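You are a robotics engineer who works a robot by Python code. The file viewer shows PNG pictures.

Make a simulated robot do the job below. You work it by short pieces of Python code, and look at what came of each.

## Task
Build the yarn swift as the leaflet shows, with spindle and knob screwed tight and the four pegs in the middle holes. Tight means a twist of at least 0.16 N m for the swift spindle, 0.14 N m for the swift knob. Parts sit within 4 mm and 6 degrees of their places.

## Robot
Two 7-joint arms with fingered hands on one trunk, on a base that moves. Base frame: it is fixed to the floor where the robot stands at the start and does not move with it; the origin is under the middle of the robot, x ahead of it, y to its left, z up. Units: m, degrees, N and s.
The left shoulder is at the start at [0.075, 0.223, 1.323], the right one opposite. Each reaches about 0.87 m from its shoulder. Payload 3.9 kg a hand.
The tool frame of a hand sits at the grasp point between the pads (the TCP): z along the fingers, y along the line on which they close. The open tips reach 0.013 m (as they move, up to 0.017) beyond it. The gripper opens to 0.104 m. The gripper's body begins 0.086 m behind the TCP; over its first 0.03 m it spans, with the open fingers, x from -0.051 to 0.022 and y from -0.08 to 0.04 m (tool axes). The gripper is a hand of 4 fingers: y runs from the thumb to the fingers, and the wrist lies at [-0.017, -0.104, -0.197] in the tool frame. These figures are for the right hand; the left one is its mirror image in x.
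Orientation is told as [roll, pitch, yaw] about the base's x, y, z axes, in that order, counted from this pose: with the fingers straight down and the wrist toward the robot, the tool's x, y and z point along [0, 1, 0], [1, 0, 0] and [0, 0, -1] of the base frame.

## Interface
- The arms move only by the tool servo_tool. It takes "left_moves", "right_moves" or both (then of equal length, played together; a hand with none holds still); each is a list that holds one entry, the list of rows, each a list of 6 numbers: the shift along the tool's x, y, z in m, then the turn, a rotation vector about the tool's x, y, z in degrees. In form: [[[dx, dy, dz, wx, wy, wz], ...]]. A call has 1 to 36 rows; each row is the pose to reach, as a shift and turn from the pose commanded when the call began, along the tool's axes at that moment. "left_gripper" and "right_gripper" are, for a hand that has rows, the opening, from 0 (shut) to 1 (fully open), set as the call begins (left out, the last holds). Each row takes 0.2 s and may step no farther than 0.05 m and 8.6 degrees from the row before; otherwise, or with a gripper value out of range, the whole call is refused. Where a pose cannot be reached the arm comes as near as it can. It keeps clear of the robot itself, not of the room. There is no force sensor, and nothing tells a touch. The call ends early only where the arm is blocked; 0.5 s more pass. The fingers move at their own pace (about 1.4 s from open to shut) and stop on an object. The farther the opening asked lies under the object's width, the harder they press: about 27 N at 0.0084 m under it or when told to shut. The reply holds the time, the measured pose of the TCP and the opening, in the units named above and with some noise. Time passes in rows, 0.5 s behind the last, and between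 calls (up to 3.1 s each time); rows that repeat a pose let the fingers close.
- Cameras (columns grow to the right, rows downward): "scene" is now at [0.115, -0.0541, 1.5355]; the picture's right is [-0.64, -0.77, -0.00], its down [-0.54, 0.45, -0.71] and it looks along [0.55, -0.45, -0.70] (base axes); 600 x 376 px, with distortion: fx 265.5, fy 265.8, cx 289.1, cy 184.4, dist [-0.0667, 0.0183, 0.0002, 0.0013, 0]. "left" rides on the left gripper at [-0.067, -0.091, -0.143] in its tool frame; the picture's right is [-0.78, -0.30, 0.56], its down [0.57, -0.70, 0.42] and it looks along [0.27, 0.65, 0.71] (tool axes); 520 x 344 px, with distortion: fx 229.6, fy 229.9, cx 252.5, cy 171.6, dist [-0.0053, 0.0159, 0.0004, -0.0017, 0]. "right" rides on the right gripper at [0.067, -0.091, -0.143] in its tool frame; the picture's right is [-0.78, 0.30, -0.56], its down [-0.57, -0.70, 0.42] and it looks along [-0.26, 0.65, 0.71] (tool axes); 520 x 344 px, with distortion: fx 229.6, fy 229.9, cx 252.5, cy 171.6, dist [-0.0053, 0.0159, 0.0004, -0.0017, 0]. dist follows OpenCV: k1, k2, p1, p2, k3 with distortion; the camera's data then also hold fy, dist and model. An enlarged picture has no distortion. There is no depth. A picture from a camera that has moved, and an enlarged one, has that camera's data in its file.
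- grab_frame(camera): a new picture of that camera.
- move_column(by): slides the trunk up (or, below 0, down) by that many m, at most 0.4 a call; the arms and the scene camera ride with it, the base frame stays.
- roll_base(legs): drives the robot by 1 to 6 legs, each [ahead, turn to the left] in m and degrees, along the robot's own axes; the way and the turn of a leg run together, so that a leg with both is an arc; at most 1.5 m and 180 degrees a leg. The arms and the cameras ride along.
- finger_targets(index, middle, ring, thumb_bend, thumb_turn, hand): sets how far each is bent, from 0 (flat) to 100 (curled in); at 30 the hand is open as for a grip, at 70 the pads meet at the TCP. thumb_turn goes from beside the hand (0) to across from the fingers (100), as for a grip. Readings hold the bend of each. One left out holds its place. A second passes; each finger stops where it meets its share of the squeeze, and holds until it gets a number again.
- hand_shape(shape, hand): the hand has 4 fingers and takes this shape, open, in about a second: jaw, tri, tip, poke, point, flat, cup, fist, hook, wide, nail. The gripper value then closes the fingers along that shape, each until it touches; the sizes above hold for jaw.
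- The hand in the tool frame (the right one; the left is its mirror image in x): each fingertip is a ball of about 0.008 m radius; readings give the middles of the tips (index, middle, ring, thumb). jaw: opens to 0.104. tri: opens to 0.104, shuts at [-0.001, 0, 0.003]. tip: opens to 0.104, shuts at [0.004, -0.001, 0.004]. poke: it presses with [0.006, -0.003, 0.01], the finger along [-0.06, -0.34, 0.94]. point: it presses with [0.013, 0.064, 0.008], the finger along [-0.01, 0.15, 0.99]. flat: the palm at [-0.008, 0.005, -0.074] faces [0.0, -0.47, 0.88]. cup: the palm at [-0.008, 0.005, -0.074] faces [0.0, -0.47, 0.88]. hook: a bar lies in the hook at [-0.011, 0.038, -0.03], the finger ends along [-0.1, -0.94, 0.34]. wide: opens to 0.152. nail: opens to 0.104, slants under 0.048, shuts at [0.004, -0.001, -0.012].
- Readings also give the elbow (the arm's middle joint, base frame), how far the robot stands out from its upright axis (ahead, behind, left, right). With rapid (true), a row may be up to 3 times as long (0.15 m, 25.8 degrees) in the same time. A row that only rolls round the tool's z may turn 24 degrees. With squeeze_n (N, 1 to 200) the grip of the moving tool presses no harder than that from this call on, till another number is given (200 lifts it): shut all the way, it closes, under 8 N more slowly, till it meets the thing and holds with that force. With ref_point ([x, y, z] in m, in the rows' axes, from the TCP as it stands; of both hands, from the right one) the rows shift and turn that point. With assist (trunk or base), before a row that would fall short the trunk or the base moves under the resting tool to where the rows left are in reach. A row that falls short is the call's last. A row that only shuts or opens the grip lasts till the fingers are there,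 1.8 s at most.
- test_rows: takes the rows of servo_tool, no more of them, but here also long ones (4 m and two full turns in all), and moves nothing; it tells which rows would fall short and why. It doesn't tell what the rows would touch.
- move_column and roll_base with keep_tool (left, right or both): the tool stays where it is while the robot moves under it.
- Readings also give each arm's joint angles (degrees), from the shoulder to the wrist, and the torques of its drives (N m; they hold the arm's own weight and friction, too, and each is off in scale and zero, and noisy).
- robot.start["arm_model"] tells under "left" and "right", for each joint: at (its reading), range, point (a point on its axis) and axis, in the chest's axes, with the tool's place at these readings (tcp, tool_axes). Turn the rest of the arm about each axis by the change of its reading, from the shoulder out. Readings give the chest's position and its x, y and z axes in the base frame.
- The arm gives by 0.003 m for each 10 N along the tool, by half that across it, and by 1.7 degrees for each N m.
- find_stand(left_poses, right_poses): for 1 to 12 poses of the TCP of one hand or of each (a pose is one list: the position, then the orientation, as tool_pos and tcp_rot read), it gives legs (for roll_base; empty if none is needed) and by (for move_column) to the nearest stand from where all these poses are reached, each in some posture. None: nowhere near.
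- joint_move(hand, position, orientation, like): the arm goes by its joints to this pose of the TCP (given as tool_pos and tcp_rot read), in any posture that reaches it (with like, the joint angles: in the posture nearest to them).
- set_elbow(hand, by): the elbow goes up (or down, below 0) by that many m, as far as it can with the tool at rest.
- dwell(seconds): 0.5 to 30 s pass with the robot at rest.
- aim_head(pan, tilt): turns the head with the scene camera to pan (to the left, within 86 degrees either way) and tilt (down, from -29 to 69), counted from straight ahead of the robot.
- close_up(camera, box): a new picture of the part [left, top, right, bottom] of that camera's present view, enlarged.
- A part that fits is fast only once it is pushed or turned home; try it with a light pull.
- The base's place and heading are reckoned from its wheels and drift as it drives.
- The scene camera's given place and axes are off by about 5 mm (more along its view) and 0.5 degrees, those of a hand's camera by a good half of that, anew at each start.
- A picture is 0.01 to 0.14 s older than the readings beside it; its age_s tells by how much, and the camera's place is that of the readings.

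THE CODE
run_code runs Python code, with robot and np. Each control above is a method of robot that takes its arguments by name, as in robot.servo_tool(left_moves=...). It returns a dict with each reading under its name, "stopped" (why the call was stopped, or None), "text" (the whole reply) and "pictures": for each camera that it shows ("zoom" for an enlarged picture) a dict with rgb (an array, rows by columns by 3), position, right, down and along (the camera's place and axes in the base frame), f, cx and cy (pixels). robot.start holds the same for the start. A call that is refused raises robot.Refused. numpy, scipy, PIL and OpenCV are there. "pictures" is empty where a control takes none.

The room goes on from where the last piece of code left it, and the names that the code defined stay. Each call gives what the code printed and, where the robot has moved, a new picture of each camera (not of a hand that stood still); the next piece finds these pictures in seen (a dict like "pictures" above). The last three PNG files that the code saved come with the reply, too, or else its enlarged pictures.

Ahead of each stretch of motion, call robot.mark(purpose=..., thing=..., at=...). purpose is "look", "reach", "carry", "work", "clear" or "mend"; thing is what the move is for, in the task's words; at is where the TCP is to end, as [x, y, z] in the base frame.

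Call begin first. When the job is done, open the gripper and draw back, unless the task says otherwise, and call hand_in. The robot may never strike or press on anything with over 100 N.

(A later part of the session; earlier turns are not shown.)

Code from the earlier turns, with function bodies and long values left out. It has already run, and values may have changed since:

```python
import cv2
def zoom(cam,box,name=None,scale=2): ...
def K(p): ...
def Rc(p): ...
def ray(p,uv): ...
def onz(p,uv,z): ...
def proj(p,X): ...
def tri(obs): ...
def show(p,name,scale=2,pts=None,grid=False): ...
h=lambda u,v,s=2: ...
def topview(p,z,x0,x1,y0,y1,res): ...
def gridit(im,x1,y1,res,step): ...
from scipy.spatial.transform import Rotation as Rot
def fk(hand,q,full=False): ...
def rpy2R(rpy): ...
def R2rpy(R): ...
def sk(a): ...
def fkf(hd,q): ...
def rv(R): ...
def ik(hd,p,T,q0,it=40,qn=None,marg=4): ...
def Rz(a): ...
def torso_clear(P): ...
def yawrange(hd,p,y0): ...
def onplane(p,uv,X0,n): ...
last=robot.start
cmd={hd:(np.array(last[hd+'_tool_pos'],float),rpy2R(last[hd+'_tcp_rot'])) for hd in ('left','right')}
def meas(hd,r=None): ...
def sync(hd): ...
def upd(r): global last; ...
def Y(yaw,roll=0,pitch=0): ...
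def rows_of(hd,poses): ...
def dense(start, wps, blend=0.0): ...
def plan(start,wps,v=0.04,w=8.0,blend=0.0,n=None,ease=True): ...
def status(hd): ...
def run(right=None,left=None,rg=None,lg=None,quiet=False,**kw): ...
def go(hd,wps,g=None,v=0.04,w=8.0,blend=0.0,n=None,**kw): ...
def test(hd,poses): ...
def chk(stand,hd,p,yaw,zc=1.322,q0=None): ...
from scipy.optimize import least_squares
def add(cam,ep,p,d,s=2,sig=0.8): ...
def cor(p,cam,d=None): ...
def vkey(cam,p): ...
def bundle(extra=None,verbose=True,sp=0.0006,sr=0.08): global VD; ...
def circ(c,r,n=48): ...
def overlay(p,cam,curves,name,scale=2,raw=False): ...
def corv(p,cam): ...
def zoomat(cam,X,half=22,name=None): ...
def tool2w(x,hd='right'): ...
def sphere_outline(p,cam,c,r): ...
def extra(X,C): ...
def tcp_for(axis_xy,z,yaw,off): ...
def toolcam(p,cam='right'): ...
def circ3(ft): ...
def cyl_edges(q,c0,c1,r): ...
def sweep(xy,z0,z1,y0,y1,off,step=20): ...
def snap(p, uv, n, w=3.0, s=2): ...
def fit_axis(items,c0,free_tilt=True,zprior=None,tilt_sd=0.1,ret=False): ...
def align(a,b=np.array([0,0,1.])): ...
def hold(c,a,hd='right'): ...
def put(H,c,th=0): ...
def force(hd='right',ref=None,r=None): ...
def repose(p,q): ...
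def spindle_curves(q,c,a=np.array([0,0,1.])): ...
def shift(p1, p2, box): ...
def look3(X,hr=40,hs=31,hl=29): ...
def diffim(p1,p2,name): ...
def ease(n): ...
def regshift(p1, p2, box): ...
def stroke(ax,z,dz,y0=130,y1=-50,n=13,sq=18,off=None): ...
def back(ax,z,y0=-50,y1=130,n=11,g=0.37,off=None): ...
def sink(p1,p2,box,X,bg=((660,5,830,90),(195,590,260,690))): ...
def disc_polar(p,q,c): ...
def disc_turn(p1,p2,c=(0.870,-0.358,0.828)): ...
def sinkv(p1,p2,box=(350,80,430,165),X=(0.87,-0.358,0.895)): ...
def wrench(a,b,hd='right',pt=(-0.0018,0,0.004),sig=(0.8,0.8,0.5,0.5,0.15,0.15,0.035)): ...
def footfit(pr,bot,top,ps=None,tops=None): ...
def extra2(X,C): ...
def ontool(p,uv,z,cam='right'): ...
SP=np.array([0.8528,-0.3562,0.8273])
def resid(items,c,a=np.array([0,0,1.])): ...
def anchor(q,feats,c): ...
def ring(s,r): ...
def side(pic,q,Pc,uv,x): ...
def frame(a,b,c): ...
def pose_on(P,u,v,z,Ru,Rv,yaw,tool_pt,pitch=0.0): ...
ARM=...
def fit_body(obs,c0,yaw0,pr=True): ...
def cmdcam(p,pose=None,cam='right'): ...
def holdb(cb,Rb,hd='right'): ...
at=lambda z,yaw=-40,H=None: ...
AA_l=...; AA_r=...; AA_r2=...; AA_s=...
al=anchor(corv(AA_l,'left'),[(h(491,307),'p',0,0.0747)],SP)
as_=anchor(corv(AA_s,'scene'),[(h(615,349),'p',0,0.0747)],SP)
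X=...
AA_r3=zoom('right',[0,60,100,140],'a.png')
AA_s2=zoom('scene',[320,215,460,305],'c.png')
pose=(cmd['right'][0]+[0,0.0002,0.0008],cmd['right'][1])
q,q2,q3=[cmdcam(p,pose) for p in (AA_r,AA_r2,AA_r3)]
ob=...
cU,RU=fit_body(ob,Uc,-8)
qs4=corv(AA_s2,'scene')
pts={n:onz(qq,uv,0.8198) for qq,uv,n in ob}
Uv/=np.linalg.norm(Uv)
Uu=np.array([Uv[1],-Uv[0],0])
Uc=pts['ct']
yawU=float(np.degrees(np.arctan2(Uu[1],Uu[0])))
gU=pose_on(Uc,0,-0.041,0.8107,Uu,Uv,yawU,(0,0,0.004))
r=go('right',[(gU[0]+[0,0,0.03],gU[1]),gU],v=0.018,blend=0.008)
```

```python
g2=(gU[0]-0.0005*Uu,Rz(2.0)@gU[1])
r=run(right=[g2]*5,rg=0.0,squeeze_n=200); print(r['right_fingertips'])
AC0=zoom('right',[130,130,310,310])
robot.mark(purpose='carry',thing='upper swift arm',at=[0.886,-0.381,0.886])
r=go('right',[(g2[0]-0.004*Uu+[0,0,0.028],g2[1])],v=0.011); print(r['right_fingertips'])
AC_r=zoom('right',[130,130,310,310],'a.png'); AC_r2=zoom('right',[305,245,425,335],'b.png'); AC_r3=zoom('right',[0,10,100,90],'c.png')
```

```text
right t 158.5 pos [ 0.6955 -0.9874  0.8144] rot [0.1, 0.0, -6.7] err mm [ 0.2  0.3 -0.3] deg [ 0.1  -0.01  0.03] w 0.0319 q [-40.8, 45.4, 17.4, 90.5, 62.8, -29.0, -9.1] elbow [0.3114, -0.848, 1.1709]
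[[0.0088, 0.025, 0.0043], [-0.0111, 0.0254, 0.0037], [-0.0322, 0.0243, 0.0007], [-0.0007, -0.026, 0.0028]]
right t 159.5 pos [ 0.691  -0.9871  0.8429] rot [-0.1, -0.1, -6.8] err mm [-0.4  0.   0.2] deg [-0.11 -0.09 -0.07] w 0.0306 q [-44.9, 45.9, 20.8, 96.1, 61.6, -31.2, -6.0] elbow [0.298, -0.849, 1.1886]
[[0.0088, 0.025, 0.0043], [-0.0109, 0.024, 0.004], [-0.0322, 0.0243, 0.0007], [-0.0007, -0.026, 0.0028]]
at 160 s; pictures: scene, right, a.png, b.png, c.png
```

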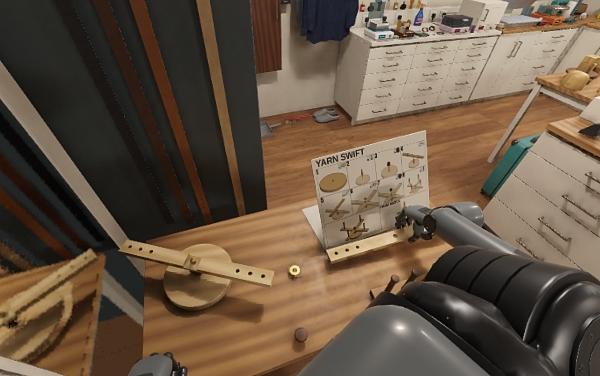

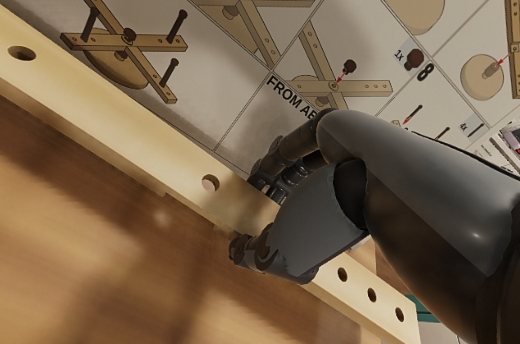

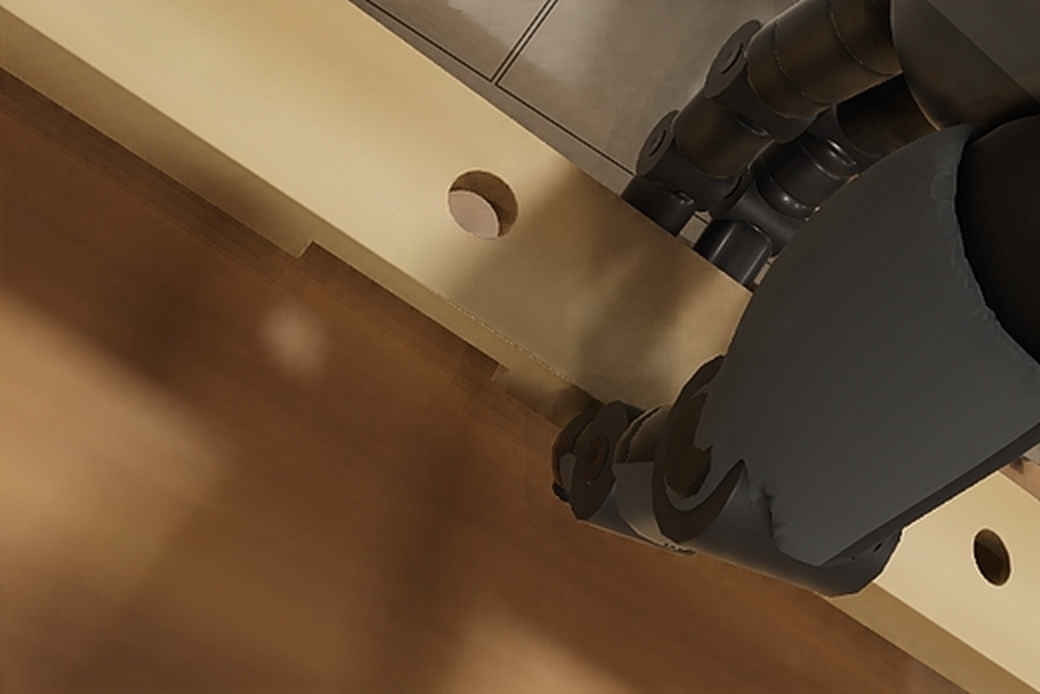

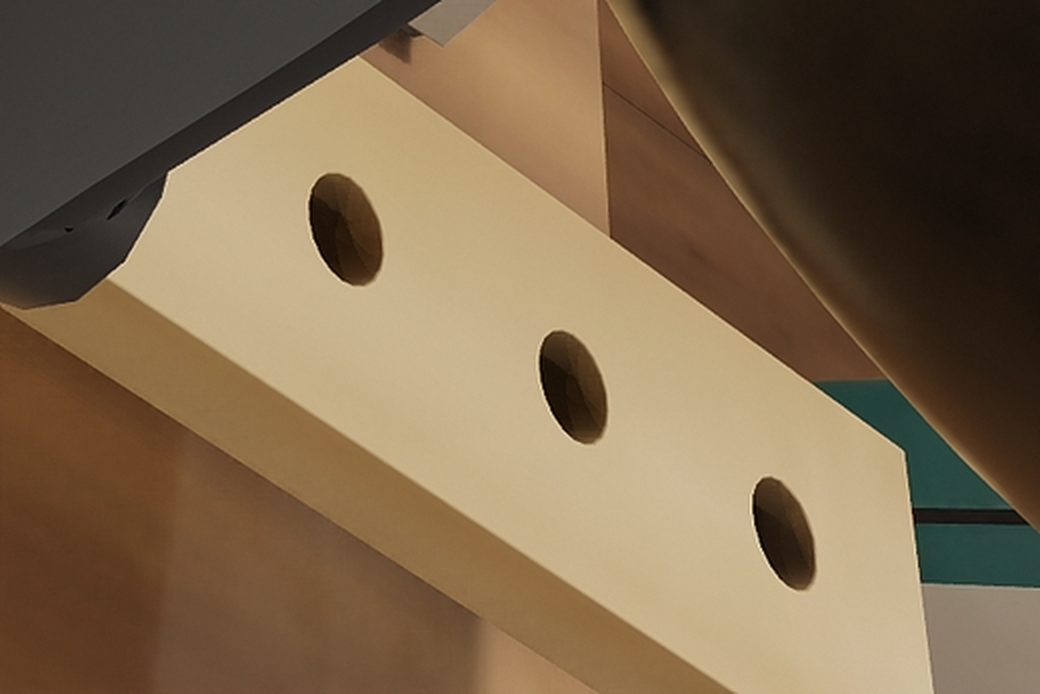

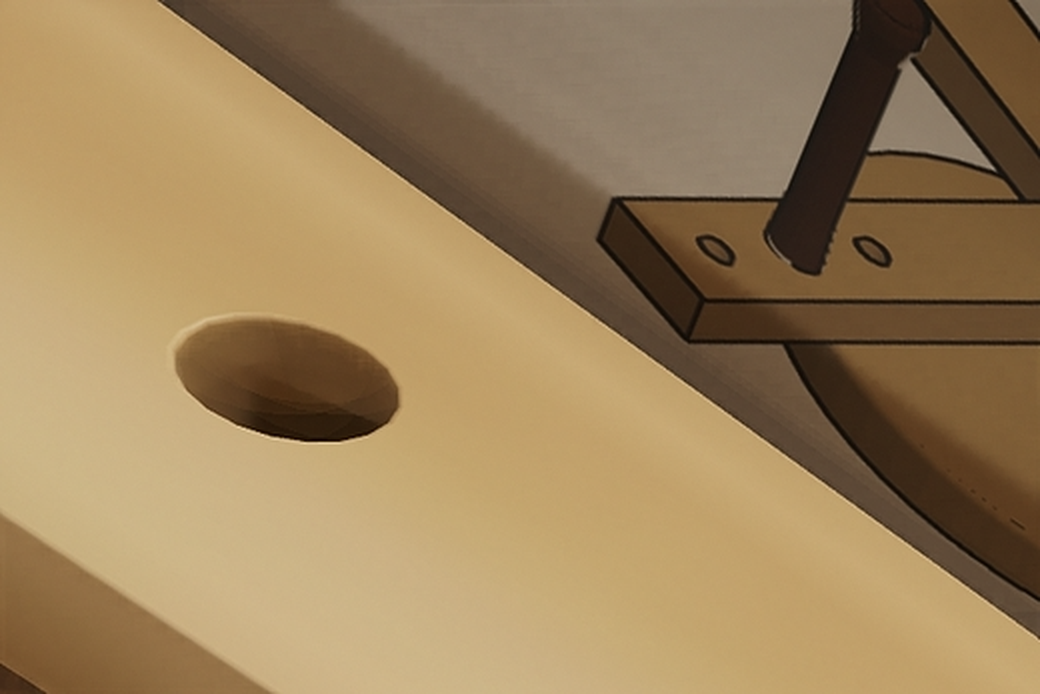

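```python
ARM.update({'unl':(-0.0196,0.0205,-0.0088),'unr':(-0.0196,-0.0205,-0.0088),'unlb':(-0.0196,0.0205,-0.0176),'unrb':(-0.0196,-0.0205,-0.0176)})
q,q2,q3=[cmdcam(p) for p in (AC_r,AC_r2,AC_r3)]
ob=[(q,h(483,203),'ct'),(q,h(314,240),'unl'),(q,h(500,363),'unr'),(q2,h(345,229),'h4'),(q2,h(573,387),'h5'),(q2,h(784,533),'h6'),(q2,h(904,451),'Efr'),(q3,h(284,376),'h3')]
cb,Rb=fit_body(ob,Uc+[0,0,0.028],-8); HB=holdb(cb,Rb); print(HB[0],R2rpy(HB[1]))
yT=52.7; B1=np.array([0.0008,-0.0003,0])
wp=[put(HB,(0.683,-0.925,0.93),-7),put(HB,(0.725,-0.62,0.968),-3),put(HB,(0.785,-0.43,0.97),6),put(HB,(0.846,-0.364,0.962),45),put(HB,np.r_[SP[:2],0.942]-B1,yT)]
pr=plan(cmd['right'],wp,v=0.04,w=6,blend=0.03); print(len(pr))
rr=test('right',pr+[put(HB,np.r_[SP[:2],0.89],yT)])
if 'every row' in rr['text']:
    r=run(right=pr); print(r['right_fingertips'])
    AD_r=zoom('right',[110,130,290,310],'a.png'); AD_r2=zoom('right',[305,245,425,335]); AD_r3=zoom('right',[0,10,100,90]); AD_l=zoomat('left',SP+[0,0,0.085],40,'c.png'); AD_s=zoomat('scene',SP+[0,0,0.08],62,'b.png')
```

```text
body [ 0.6974 -0.9456  0.8452] +- [0.08 0.13 0.08] rpy [-2.44 -1.01 -9.28] +- [0.06 0.58 0.05] res [-0.1  0.3 -1.9 -1.   4.2  2.3  0.1 -0.2 -0.3 -0.3 -0.2 -0.1  0.2  0.3  0.1 -0. ]
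[ 0.0007 -0.0418 -0.0043] [2.4785 0.9041 2.5912]
24
every row is in reach
right fingertips at the last pose, as now bent (base frame): [[0.894, -0.356, 0.882], [0.91, -0.368, 0.882], [0.928, -0.38, 0.885], [0.873, -0.403, 0.884]]
right t 165.3 pos [ 0.8849 -0.3811  0.939 ] rot [2.1, 0.9, 55.1] err mm [-0.8 -0.5  1.3] deg [-0.21 -0.31 -0.19] w 0.0301 q [21.6, 28.2, -28.7, 99.0, 40.3, -66.6, -3.6] elbow [0.5758, -0.6955, 1.0898]
[[0.0088, 0.025, 0.0043], [-0.0109, 0.024, 0.004], [-0.0322, 0.0243, 0.0007], [-0.0007, -0.026, 0.0028]]
at 165 s; pictures: scene, right, a.png, c.png, b.png
```

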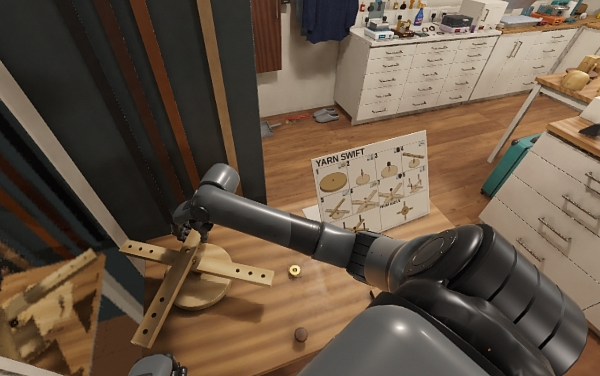

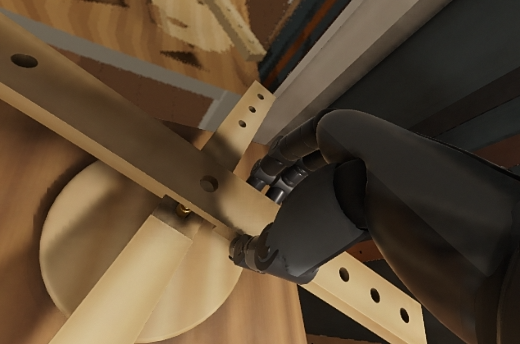

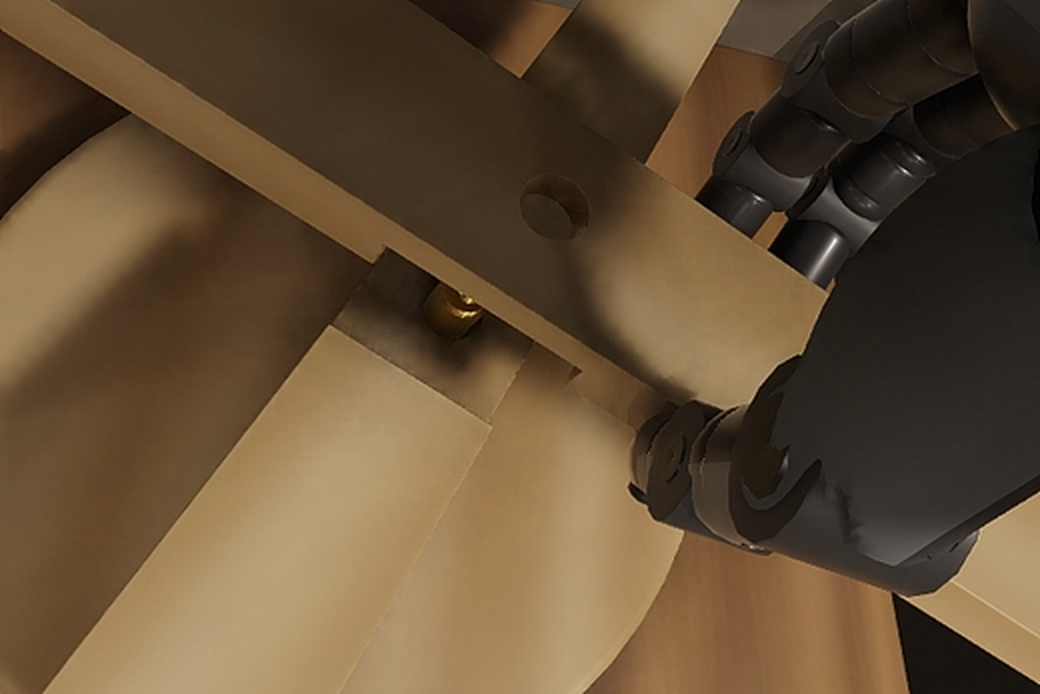

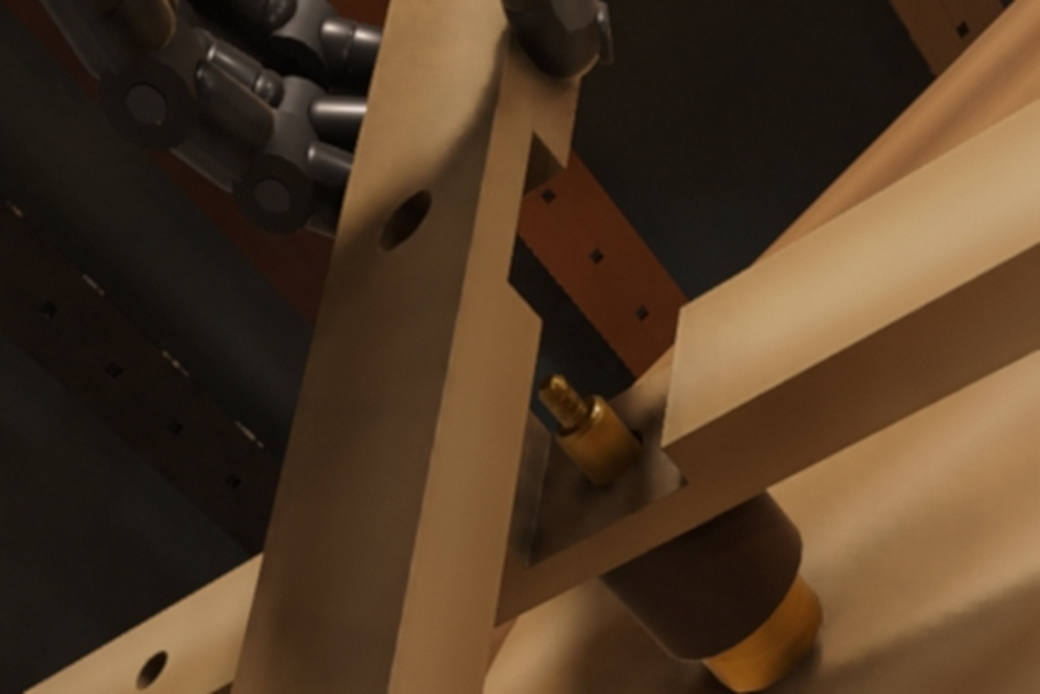

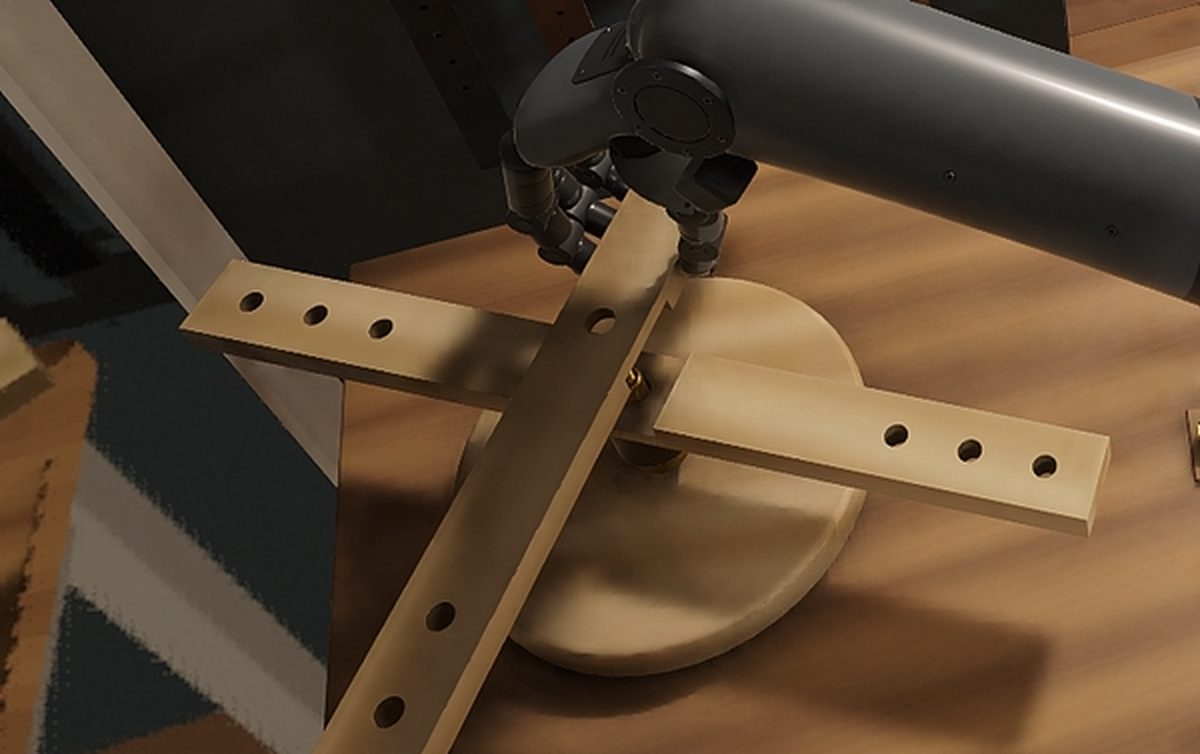

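```python
def blob(p,uv,s=2,rad=70):
    # centre of the dark hole near uv (2x coords), by an ellipse fit to its rim
    g=cv2.GaussianBlur(p['rgb'].astype(np.float32).mean(2),(0,0),0.7); u=np.array(h(*uv,s)); pts=[]
    for it in range(2):
        pts=[]; aa=np.linspace(0,2*np.pi,48,endpoint=False); rr=np.arange(0,rad/s,0.25)
        for a in aa:
            P=(u+np.outer(rr,[np.cos(a),np.sin(a)])).astype(np.float32); v=cv2.remap(g,P[None,:,0],P[None,:,1],cv2.INTER_LINEAR,borderMode=cv2.BORDER_REPLICATE)[0]
            d=v[6:]-v[:-6]; k=np.argmax(d); pts.append(P[k+3])
        pts=np.array(pts,np.float32)
        for _ in range(3):
            (cx,cy),(A,B),ang=cv2.fitEllipse(pts); t=np.radians(ang); Q=(pts-[cx,cy])@np.array([[np.cos(t),-np.sin(t)],[np.sin(t),np.cos(t)]])
            e=np.abs(np.hypot(Q[:,0]/A*2,Q[:,1]/B*2)-1); pts=pts[e<max(0.03,np.percentile(e,80))]
        u=np.array([cx,cy])
    return u
def anchor6(q,obs,sp=0.001,sr=0.12):
    def mk(x): return cor(q,None,x)
    f=lambda x:np.r_[np.concatenate([(proj(repose(p,mk(x)),X)-uv)/0.6 for p,uv,X in obs]),x[:3]/sp,x[3:]/np.radians(sr)]
    s=least_squares(f,np.zeros(6),x_scale=1e-3,loss='soft_l1'); print('anchor',np.round(s.x[:3]*1000,2),np.round(np.degrees(s.x[3:]),2),'res',np.round(f(s.x)[:-6]*0.6,1)); return mk(s.x)
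cL=np.array([0.8533,-0.3565,0.8905]); RL=Rot.from_euler('xyz',[0.2,-0.4,-37.27],degrees=True).as_matrix()
Lp=lambda n:cL+RL@np.array(ARM[n]); tip=SP+[0,0,0.0747]
AD_r4=zoom('right',[215,70,290,135]); AD_s2=zoom('scene',[110,290,190,350],'b.png')
show(AD_r4,'a.png')
print([blob(AD_r2,u,rad=100)*2 for u in [(345+5,229+5),(573+20,387+5),(784+25,533+5)]],blob(AD_r3,(310,450),rad=170)*2); show(AD_r2,'c.png')
```

```text
[array([359.3897, 228.8325]), array([597.6692, 388.3204]), array([820.5332, 538.3002])] [303.7724 442.6202]
at 165 s; pictures: b.png, a.png, c.png
```

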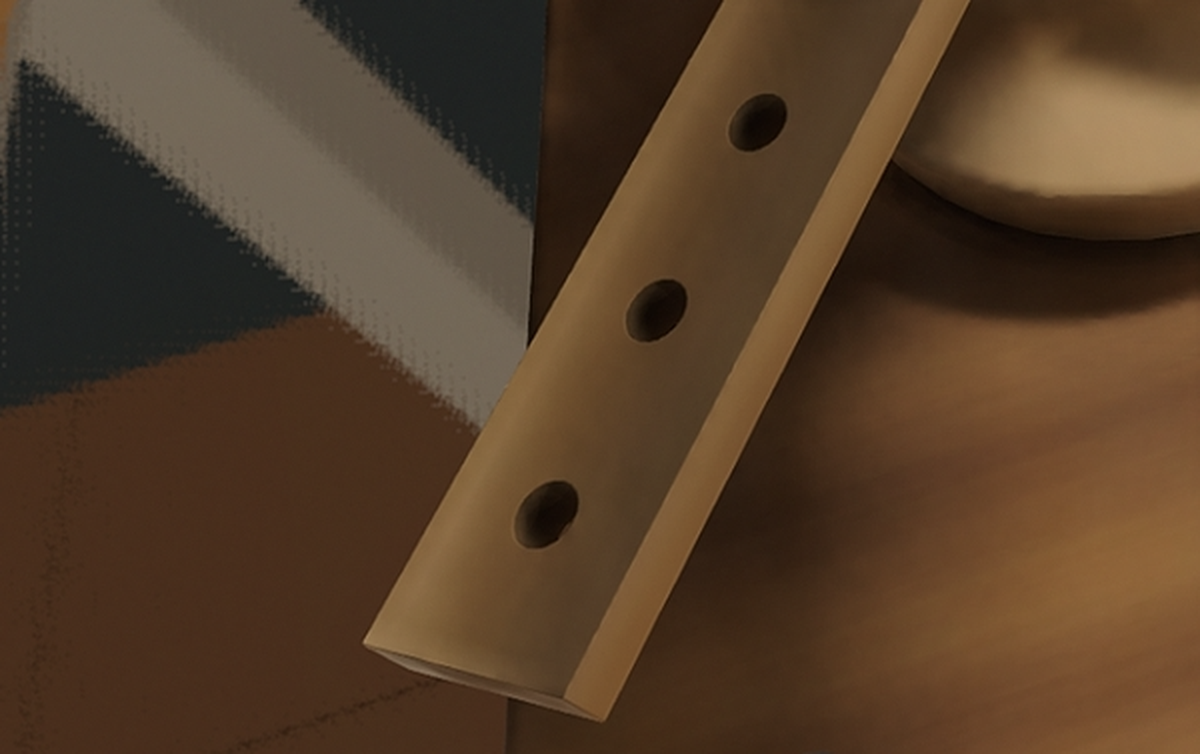

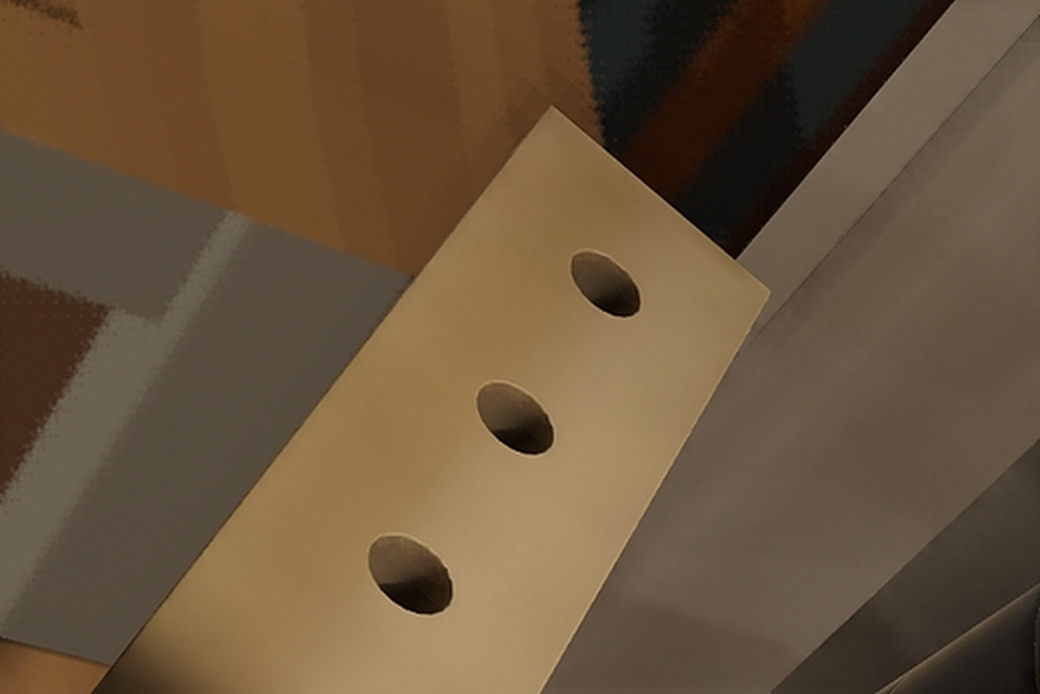

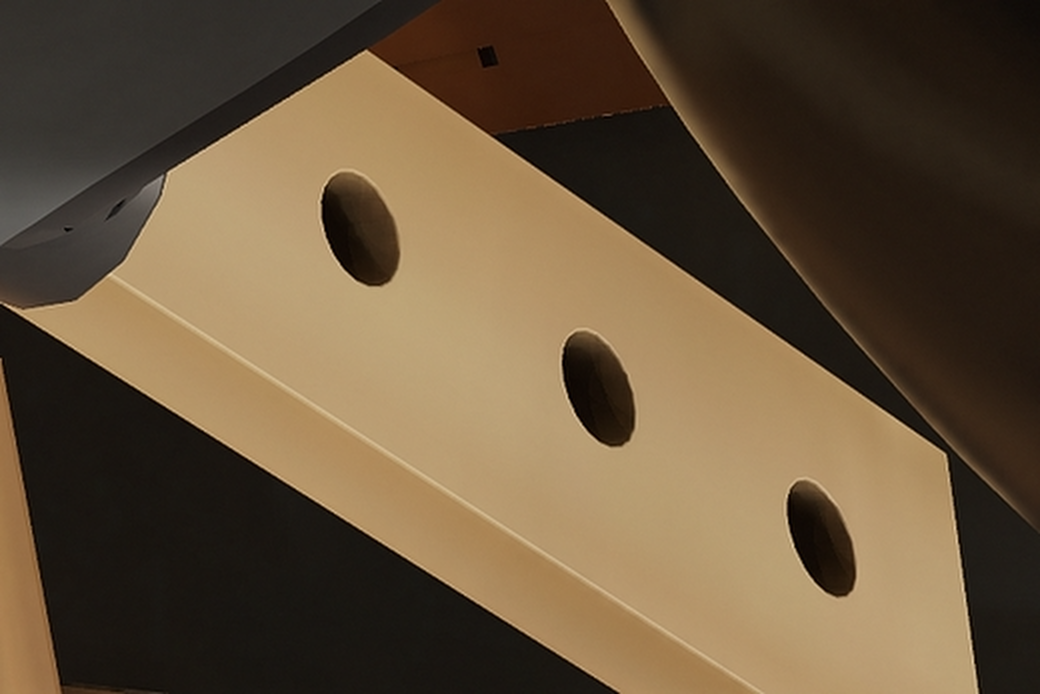

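```python
ar=anchor6(corv(AD_r,'right'),[(AD_r,h(330,323),Lp('nr')),(AD_r,h(491,427),Lp('fr')),(AD_r4,h(605,283),Lp('h1')),(AD_r4,h(515,417),Lp('h2')),(AD_r4,h(410,573),Lp('h3')),(AD_r4,h(552,105),Lp('Enl')),(AD_r4,h(770,292),Lp('Efl'))])
al=anchor6(corv(AD_l,'left'),[(AD_l,h(*uv),Lp(n)) for n,uv in dict(fr=(680,309),nr=(661,446),nrf=(686,483),h3=(153,670)).items()]+[(AD_l,h(549,385),tip)])
as_=anchor6(corv(AD_s,'scene'),[(AD_s,h(*uv),Lp(n)) for n,uv in dict(h1=(251,301),h2=(316,315),h3=(380,328),h4=(896,435),h5=(969,451),h6=(1044,466),Efl=(234,259),Enl=(180,327),Efr=(1109,436),Enr=(1088,521),nr=(654,429)).items()])
r2_,r3_,s2_=repose(AD_r2,ar),repose(AD_r3,ar),repose(AD_s2,as_)
ob=[(ar,h(556,207),'ct'),(ar,h(385,245),'unl'),(ar,h(582,371),'unr'),(r2_,h(360,229),'h4'),(r2_,h(598,388),'h5'),(r2_,h(821,538),'h6'),(r2_,h(946,453),'Efr'),(r3_,h(304,443),'h3'),
    (al,h(406,220),'ct'),(al,h(508,282),'unl'),(al,h(543,320),'unlb'),(al,h(532,131),'unr'),(al,h(567,166),'unrb'),
    (as_,h(600,321),'ct'),(s2_,h(758,123),'h3'),(s2_,h(656,310),'h2'),(s2_,h(546,514),'h1'),(s2_,h(363,645),'Efl'),(s2_,h(565,698),'Enl')]
cb,Rb=fit_body(ob,np.r_[SP[:2],0.942],52.7)
print('hole underside offset mm',(cb+Rb@[0,0,-0.009]-SP)*1000,'vs lower arm',(cb+Rb@[0,0,-0.009]-cL)*1000)
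```

```text
anchor [-0.11 -0.38  1.87] [ 0.13  0.   -0.17] res [ 0.1  0.5  0.2 -1.4  0.3 -0.2 -0.1  0.2 -0.3  0.3 -0.   0.3  0.  -1.3]
anchor [ 0.96  0.53 -0.09] [-0.06 -0.    0.04] res [-0.2  0.9 -0.2  1.   1.5 -0.6 -0.4  0.   0.3 -1.3]
anchor [-0.21 -0.01  0.22] [-0.   -0.07 -0.09] res [ 0.3  0.3 -0.   0.   0.6  0.3  0.1  0.2  0.4 -0.2  0.3  0.1 -0.7 -0.1 -0.   0.1 -0.1  0.4 -0.8 -0.9 -0.3 -0.8]
body [ 0.8543 -0.3558  0.9407] +- [0.07 0.07 0.07] rpy [-2.16  0.48 52.54] +- [0.04 0.34 0.04] res [-1.4 -0.4 -1.4 -1.4 -0.6 -1.1 -0.9 -0.5 -0.6  0.1 -0.2  0.2  0.3  1.7  0.9 -0.6 -0.9 -0.  -1.1 -0.2 -1.7 -0.3 -0.3 -0.6 -1.9  1.3  0.4  0.3  1.4
  0.3  2.   0.6  2.3  0.4  3.2 -1.5  1.3 -1. ]
hole underside offset mm [  1.7733   0.1341 104.4186] vs lower arm [ 1.2733  0.4341 41.2186]
at 165 s; pictures: none, as the robot has not moved
```

```python
HB=holdb(cb,Rb); SPc=np.array([0.8530,-0.3563])
at=lambda z,yaw=52.73:put(HB,np.r_[SPc,z],yaw)
ps=plan(cmd['right'],[at(0.918)],n=4)+[at(z) for z in (0.911,0.905,0.901,0.898,0.895)]
t0=last['right_joint torques']
r=run(right=ps); print(r['right_fingertips'],t0,r['right_joint torques'])
AE_r=zoom('right',[110,130,290,310],'a.png'); AE_r2=zoom('right',[305,245,425,335]); AE_l=zoomat('left',SP+[0,0,0.065],30,'c.png'); diffim(AD_r2,AE_r2,'b.png')
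```

```text
right t 167.3 pos [ 0.885  -0.3812  0.8941] rot [4.3, 0.0, 55.2] err mm [ 0.7 -0.3  3.7] deg [ 0.09 -0.44 -0.29] w 0.0302 q [20.4, 26.5, -29.6, 92.8, 42.0, -60.4, -7.4] elbow [0.567, -0.6883, 1.0827]
[[0.0088, 0.025, 0.0043], [-0.0109, 0.024, 0.004], [-0.0322, 0.0243, 0.0007], [-0.0007, -0.026, 0.0028]] [14.89, 2.53, 6.1, 7.63, -0.67, 0.89, 0.18] [11.27, 2.61, 3.93, 5.93, -0.31, 0.33, 0.07]
at 167 s; pictures: scene, right, a.png, c.png, b.png
```

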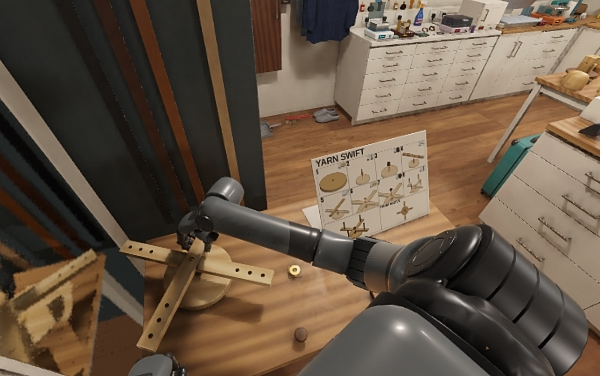

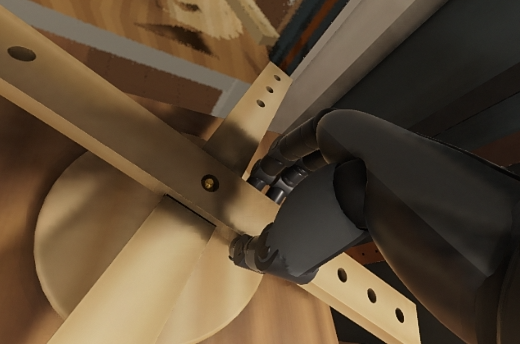

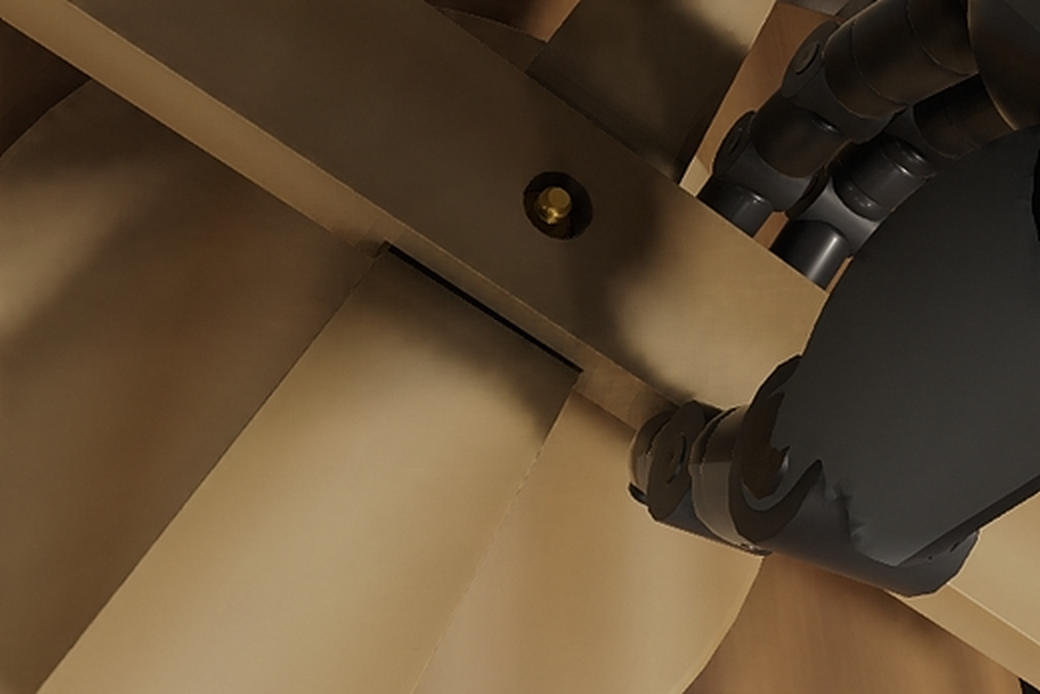

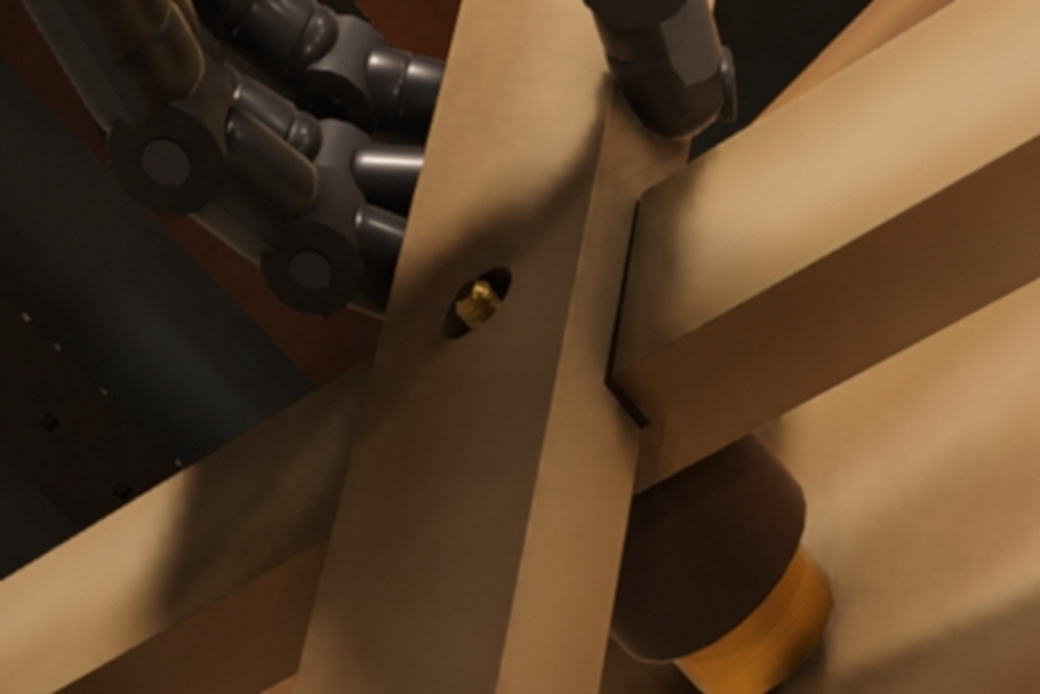

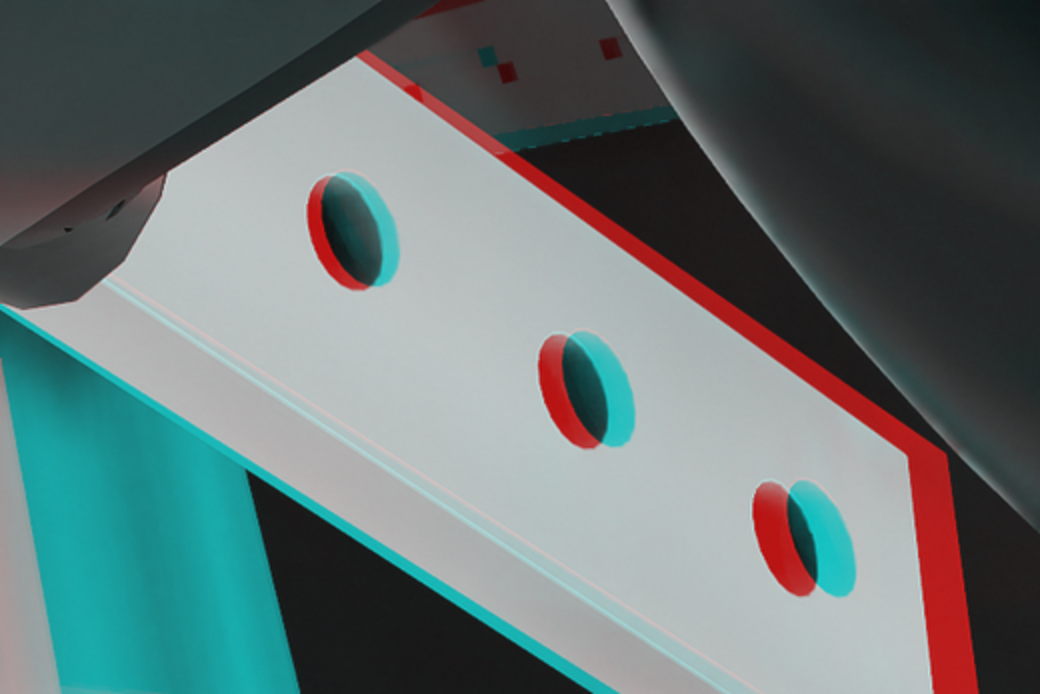

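```python
AF_r=zoom('right',[158,165,244,235],'a.png'); AF_s=zoomat('scene',SP+[0,0,0.068],31,'b.png'); AF_r4=zoom('right',[225,50,305,125],'c.png'); AF_r3=zoom('right',[0,10,100,90]); AF_s2=zoomat('scene',SP+[0,0,0.06],62)
```

```text
at 167 s; pictures: a.png, b.png, c.png
```

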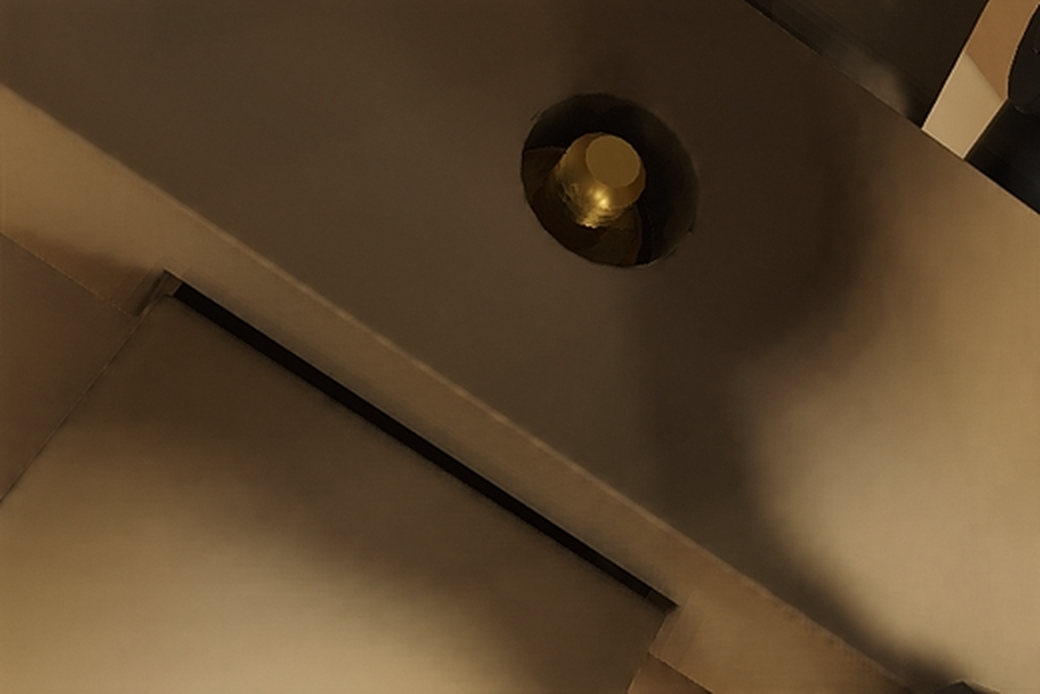

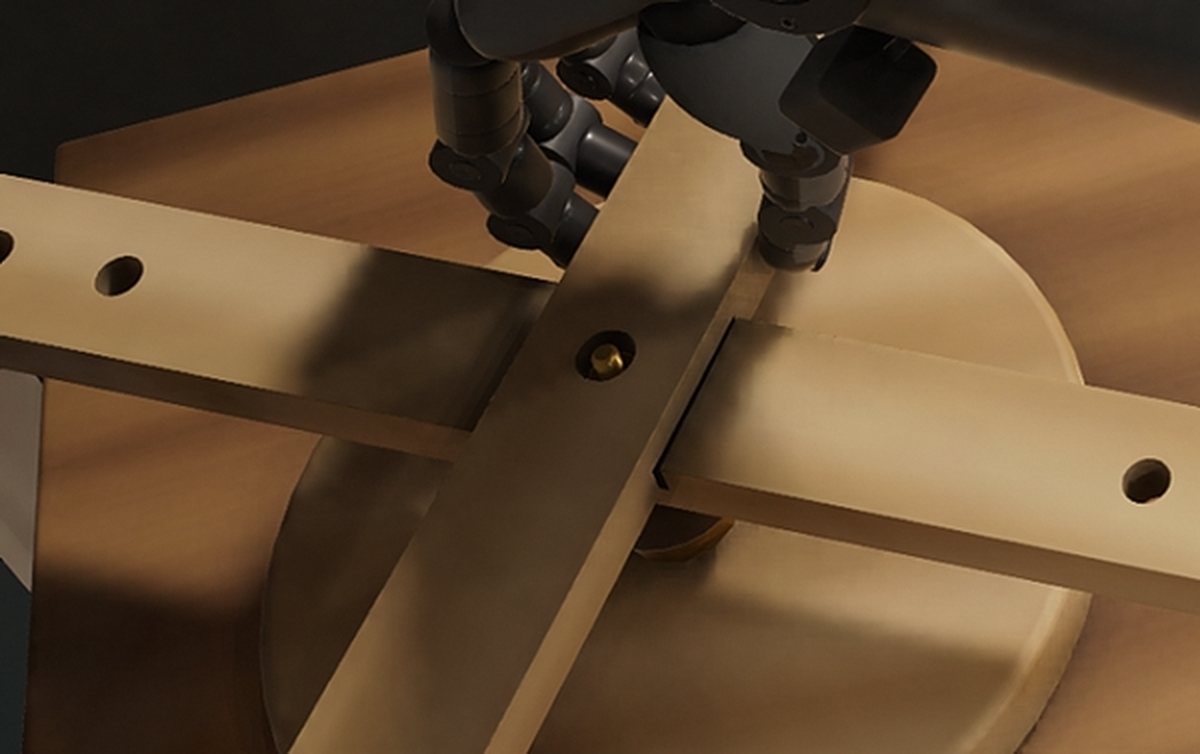

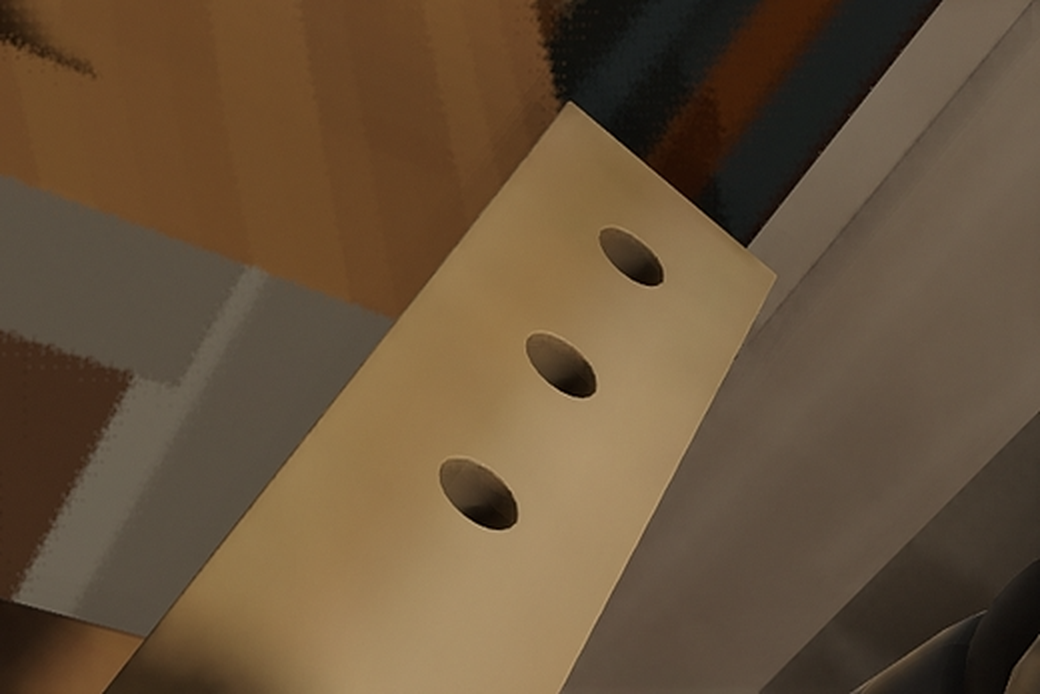

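```python
ar=anchor6(corv(AF_r,'right'),[(AF_r,h(168,293),Lp('nr')),(AF_r,h(666,615),Lp('fr')),(AF_r4,h(631,256),Lp('h1')),(AF_r4,h(561,364),Lp('h2')),(AF_r4,h(478,493),Lp('h3')),(AF_r4,h(570,101),Lp('Enl')),(AF_r4,h(777,276),Lp('Efl'))])
al=anchor6(corv(AE_l,'left'),[(AE_l,h(*uv),Lp(n)) for n,uv in dict(fr=(643,198),nr=(614,378),nrf=(648,423)).items()]+[(AE_l,h(469,293),tip)])
as_=anchor6(corv(AF_s,'scene'),[(AF_s,h(*uv),Lp(n)) for n,uv in dict(h3=(119,275),h4=(1146,481),nr=(660,470),fr=(736,319)).items()]+[(AF_s,h(602,353),tip)])
r2_,r3_=repose(AE_r2,ar),repose(AF_r3,ar)
ob=[(ar,h(610,180),'ct'),(ar,h(164,268),'unl'),(ar,h(680,606),'unr'),(r2_,blob(AE_r2,(345,232),rad=100),'h4'),(r2_,blob(AE_r2,(573,391),rad=100),'h5'),(r2_,h(907,455),'Efr'),
    (al,h(477,302),'ct'),(al,h(606,382),'unl'),(al,h(641,428),'unlb'),(as_,h(605,355),'ct'),(as_,h(653,473),'unl')]
cb2,Rb2=fit_body(ob,np.r_[SP[:2],0.899],52.7)
E=Rz(52.73)
print('upper vs lower (u,v,z) mm',E.T@(cb2+Rb2@[0,0,-0.009]-cL)*1000,' vs tip',E.T@(cb2+Rb2@[0,0,-0.009]-onz(ar,h(613,160),tip[2]))*1000)
for n,uv in dict(nr=(168,293),fr=(666,615),unl=(164,268),unr=(680,606)).items(): print(n,E.T@(onz(ar,h(*uv),0.8905)-cL)*1000)
print('tip',E.T@(onz(ar,h(613,160),tip[2])-cL)*1000)
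```

```text
anchor [-1.64  2.47 -0.98] [ 0.66  0.56 -0.03] res [-0.   4.1 -0.3 -0.9  0.2 -0.5  0.2  0.1  0.2  0.2 -0.1  0.6  0.  -2.1]
anchor [ 1.17  0.99 -0.35] [-0.    0.03 -0.02] res [-1.1 -0.5  0.6  0.6  2.5  0.5 -0.6 -0.5]
anchor [ 0.83  0.17 -1.14] [-0.04  0.01  0.11] res [-2.2 -0.3  0.3  1.3  0.3 -0.1 -0.3 -0.2  0.6  0. ]
body [ 0.8532 -0.3563  0.8999] +- [0.08 0.08 0.16] rpy [ 1.69 -0.69 52.78] +- [0.08 0.55 0.03] res [-0.1  0.6  0.2  1.4 -1.5 -0.8  0.9 -0.1  0.7 -0.3 -1.   0.4 -0.2 -0.4 -1.6  0.2 -0.5  0.3  0.4  0.5 -0.4 -0.7]
upper vs lower (u,v,z) mm [0.2062 0.4245 0.4341]  vs tip [ -0.1084  -0.4751 -11.0659]
nr [-20.1164  19.9046   0.    ]
fr [-20.5619 -19.7097   0.    ]
unl [-18.7742  21.1015   0.    ]
unr [-19.4487 -20.291    0.    ]
tip [ 0.3146  0.8996 11.5   ]
at 167 s; pictures: none, as the robot has not moved
```

```python
def at2(z,du=0,dv=0,roll=0,yaw=52.73):
    Q=Rz(yaw)@Rot.from_euler('x',roll,degrees=True).as_matrix(); c=np.r_[SPc,z]+Rz(yaw)@np.array([du,dv,0])
    return (c+Q@HB[0],Q@HB[1])
ps=[at2(0.897,-0.0005,0,-0.6),at2(0.8965,-0.0011,0,-1.0),at2(0.895,-0.0013,0,-1.0),at2(0.894,-0.0010,0,-1.0)]
r=run(right=ps); print(r['right_fingertips'],r['right_joint torques'])
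AG_r=zoom('right',[158,165,244,235],'a.png'); AG_l=zoomat('left',SP+[0,0,0.065],30,'c.png'); AG_s=zoomat('scene',SP+[0,0,0.068],31,'b.png')
```

```text
right t 168.6 pos [ 0.8845 -0.3824  0.8906] rot [3.7, 0.5, 55.1] err mm [ 0.7 -0.6  0.5] deg [-0.05  0.15 -0.39] w 0.0301 q [20.0, 26.6, -30.0, 93.0, 40.9, -60.3, -7.0] elbow [0.566, -0.6856, 1.0853]
[[0.0088, 0.025, 0.0043], [-0.0109, 0.024, 0.004], [-0.0304, 0.0227, 0.0007], [0.0009, -0.0261, 0.0031]] [14.75, 2.15, 5.6, 7.91, -0.58, 0.85, 0.17]
at 169 s; pictures: scene, right, a.png, c.png, b.png
```

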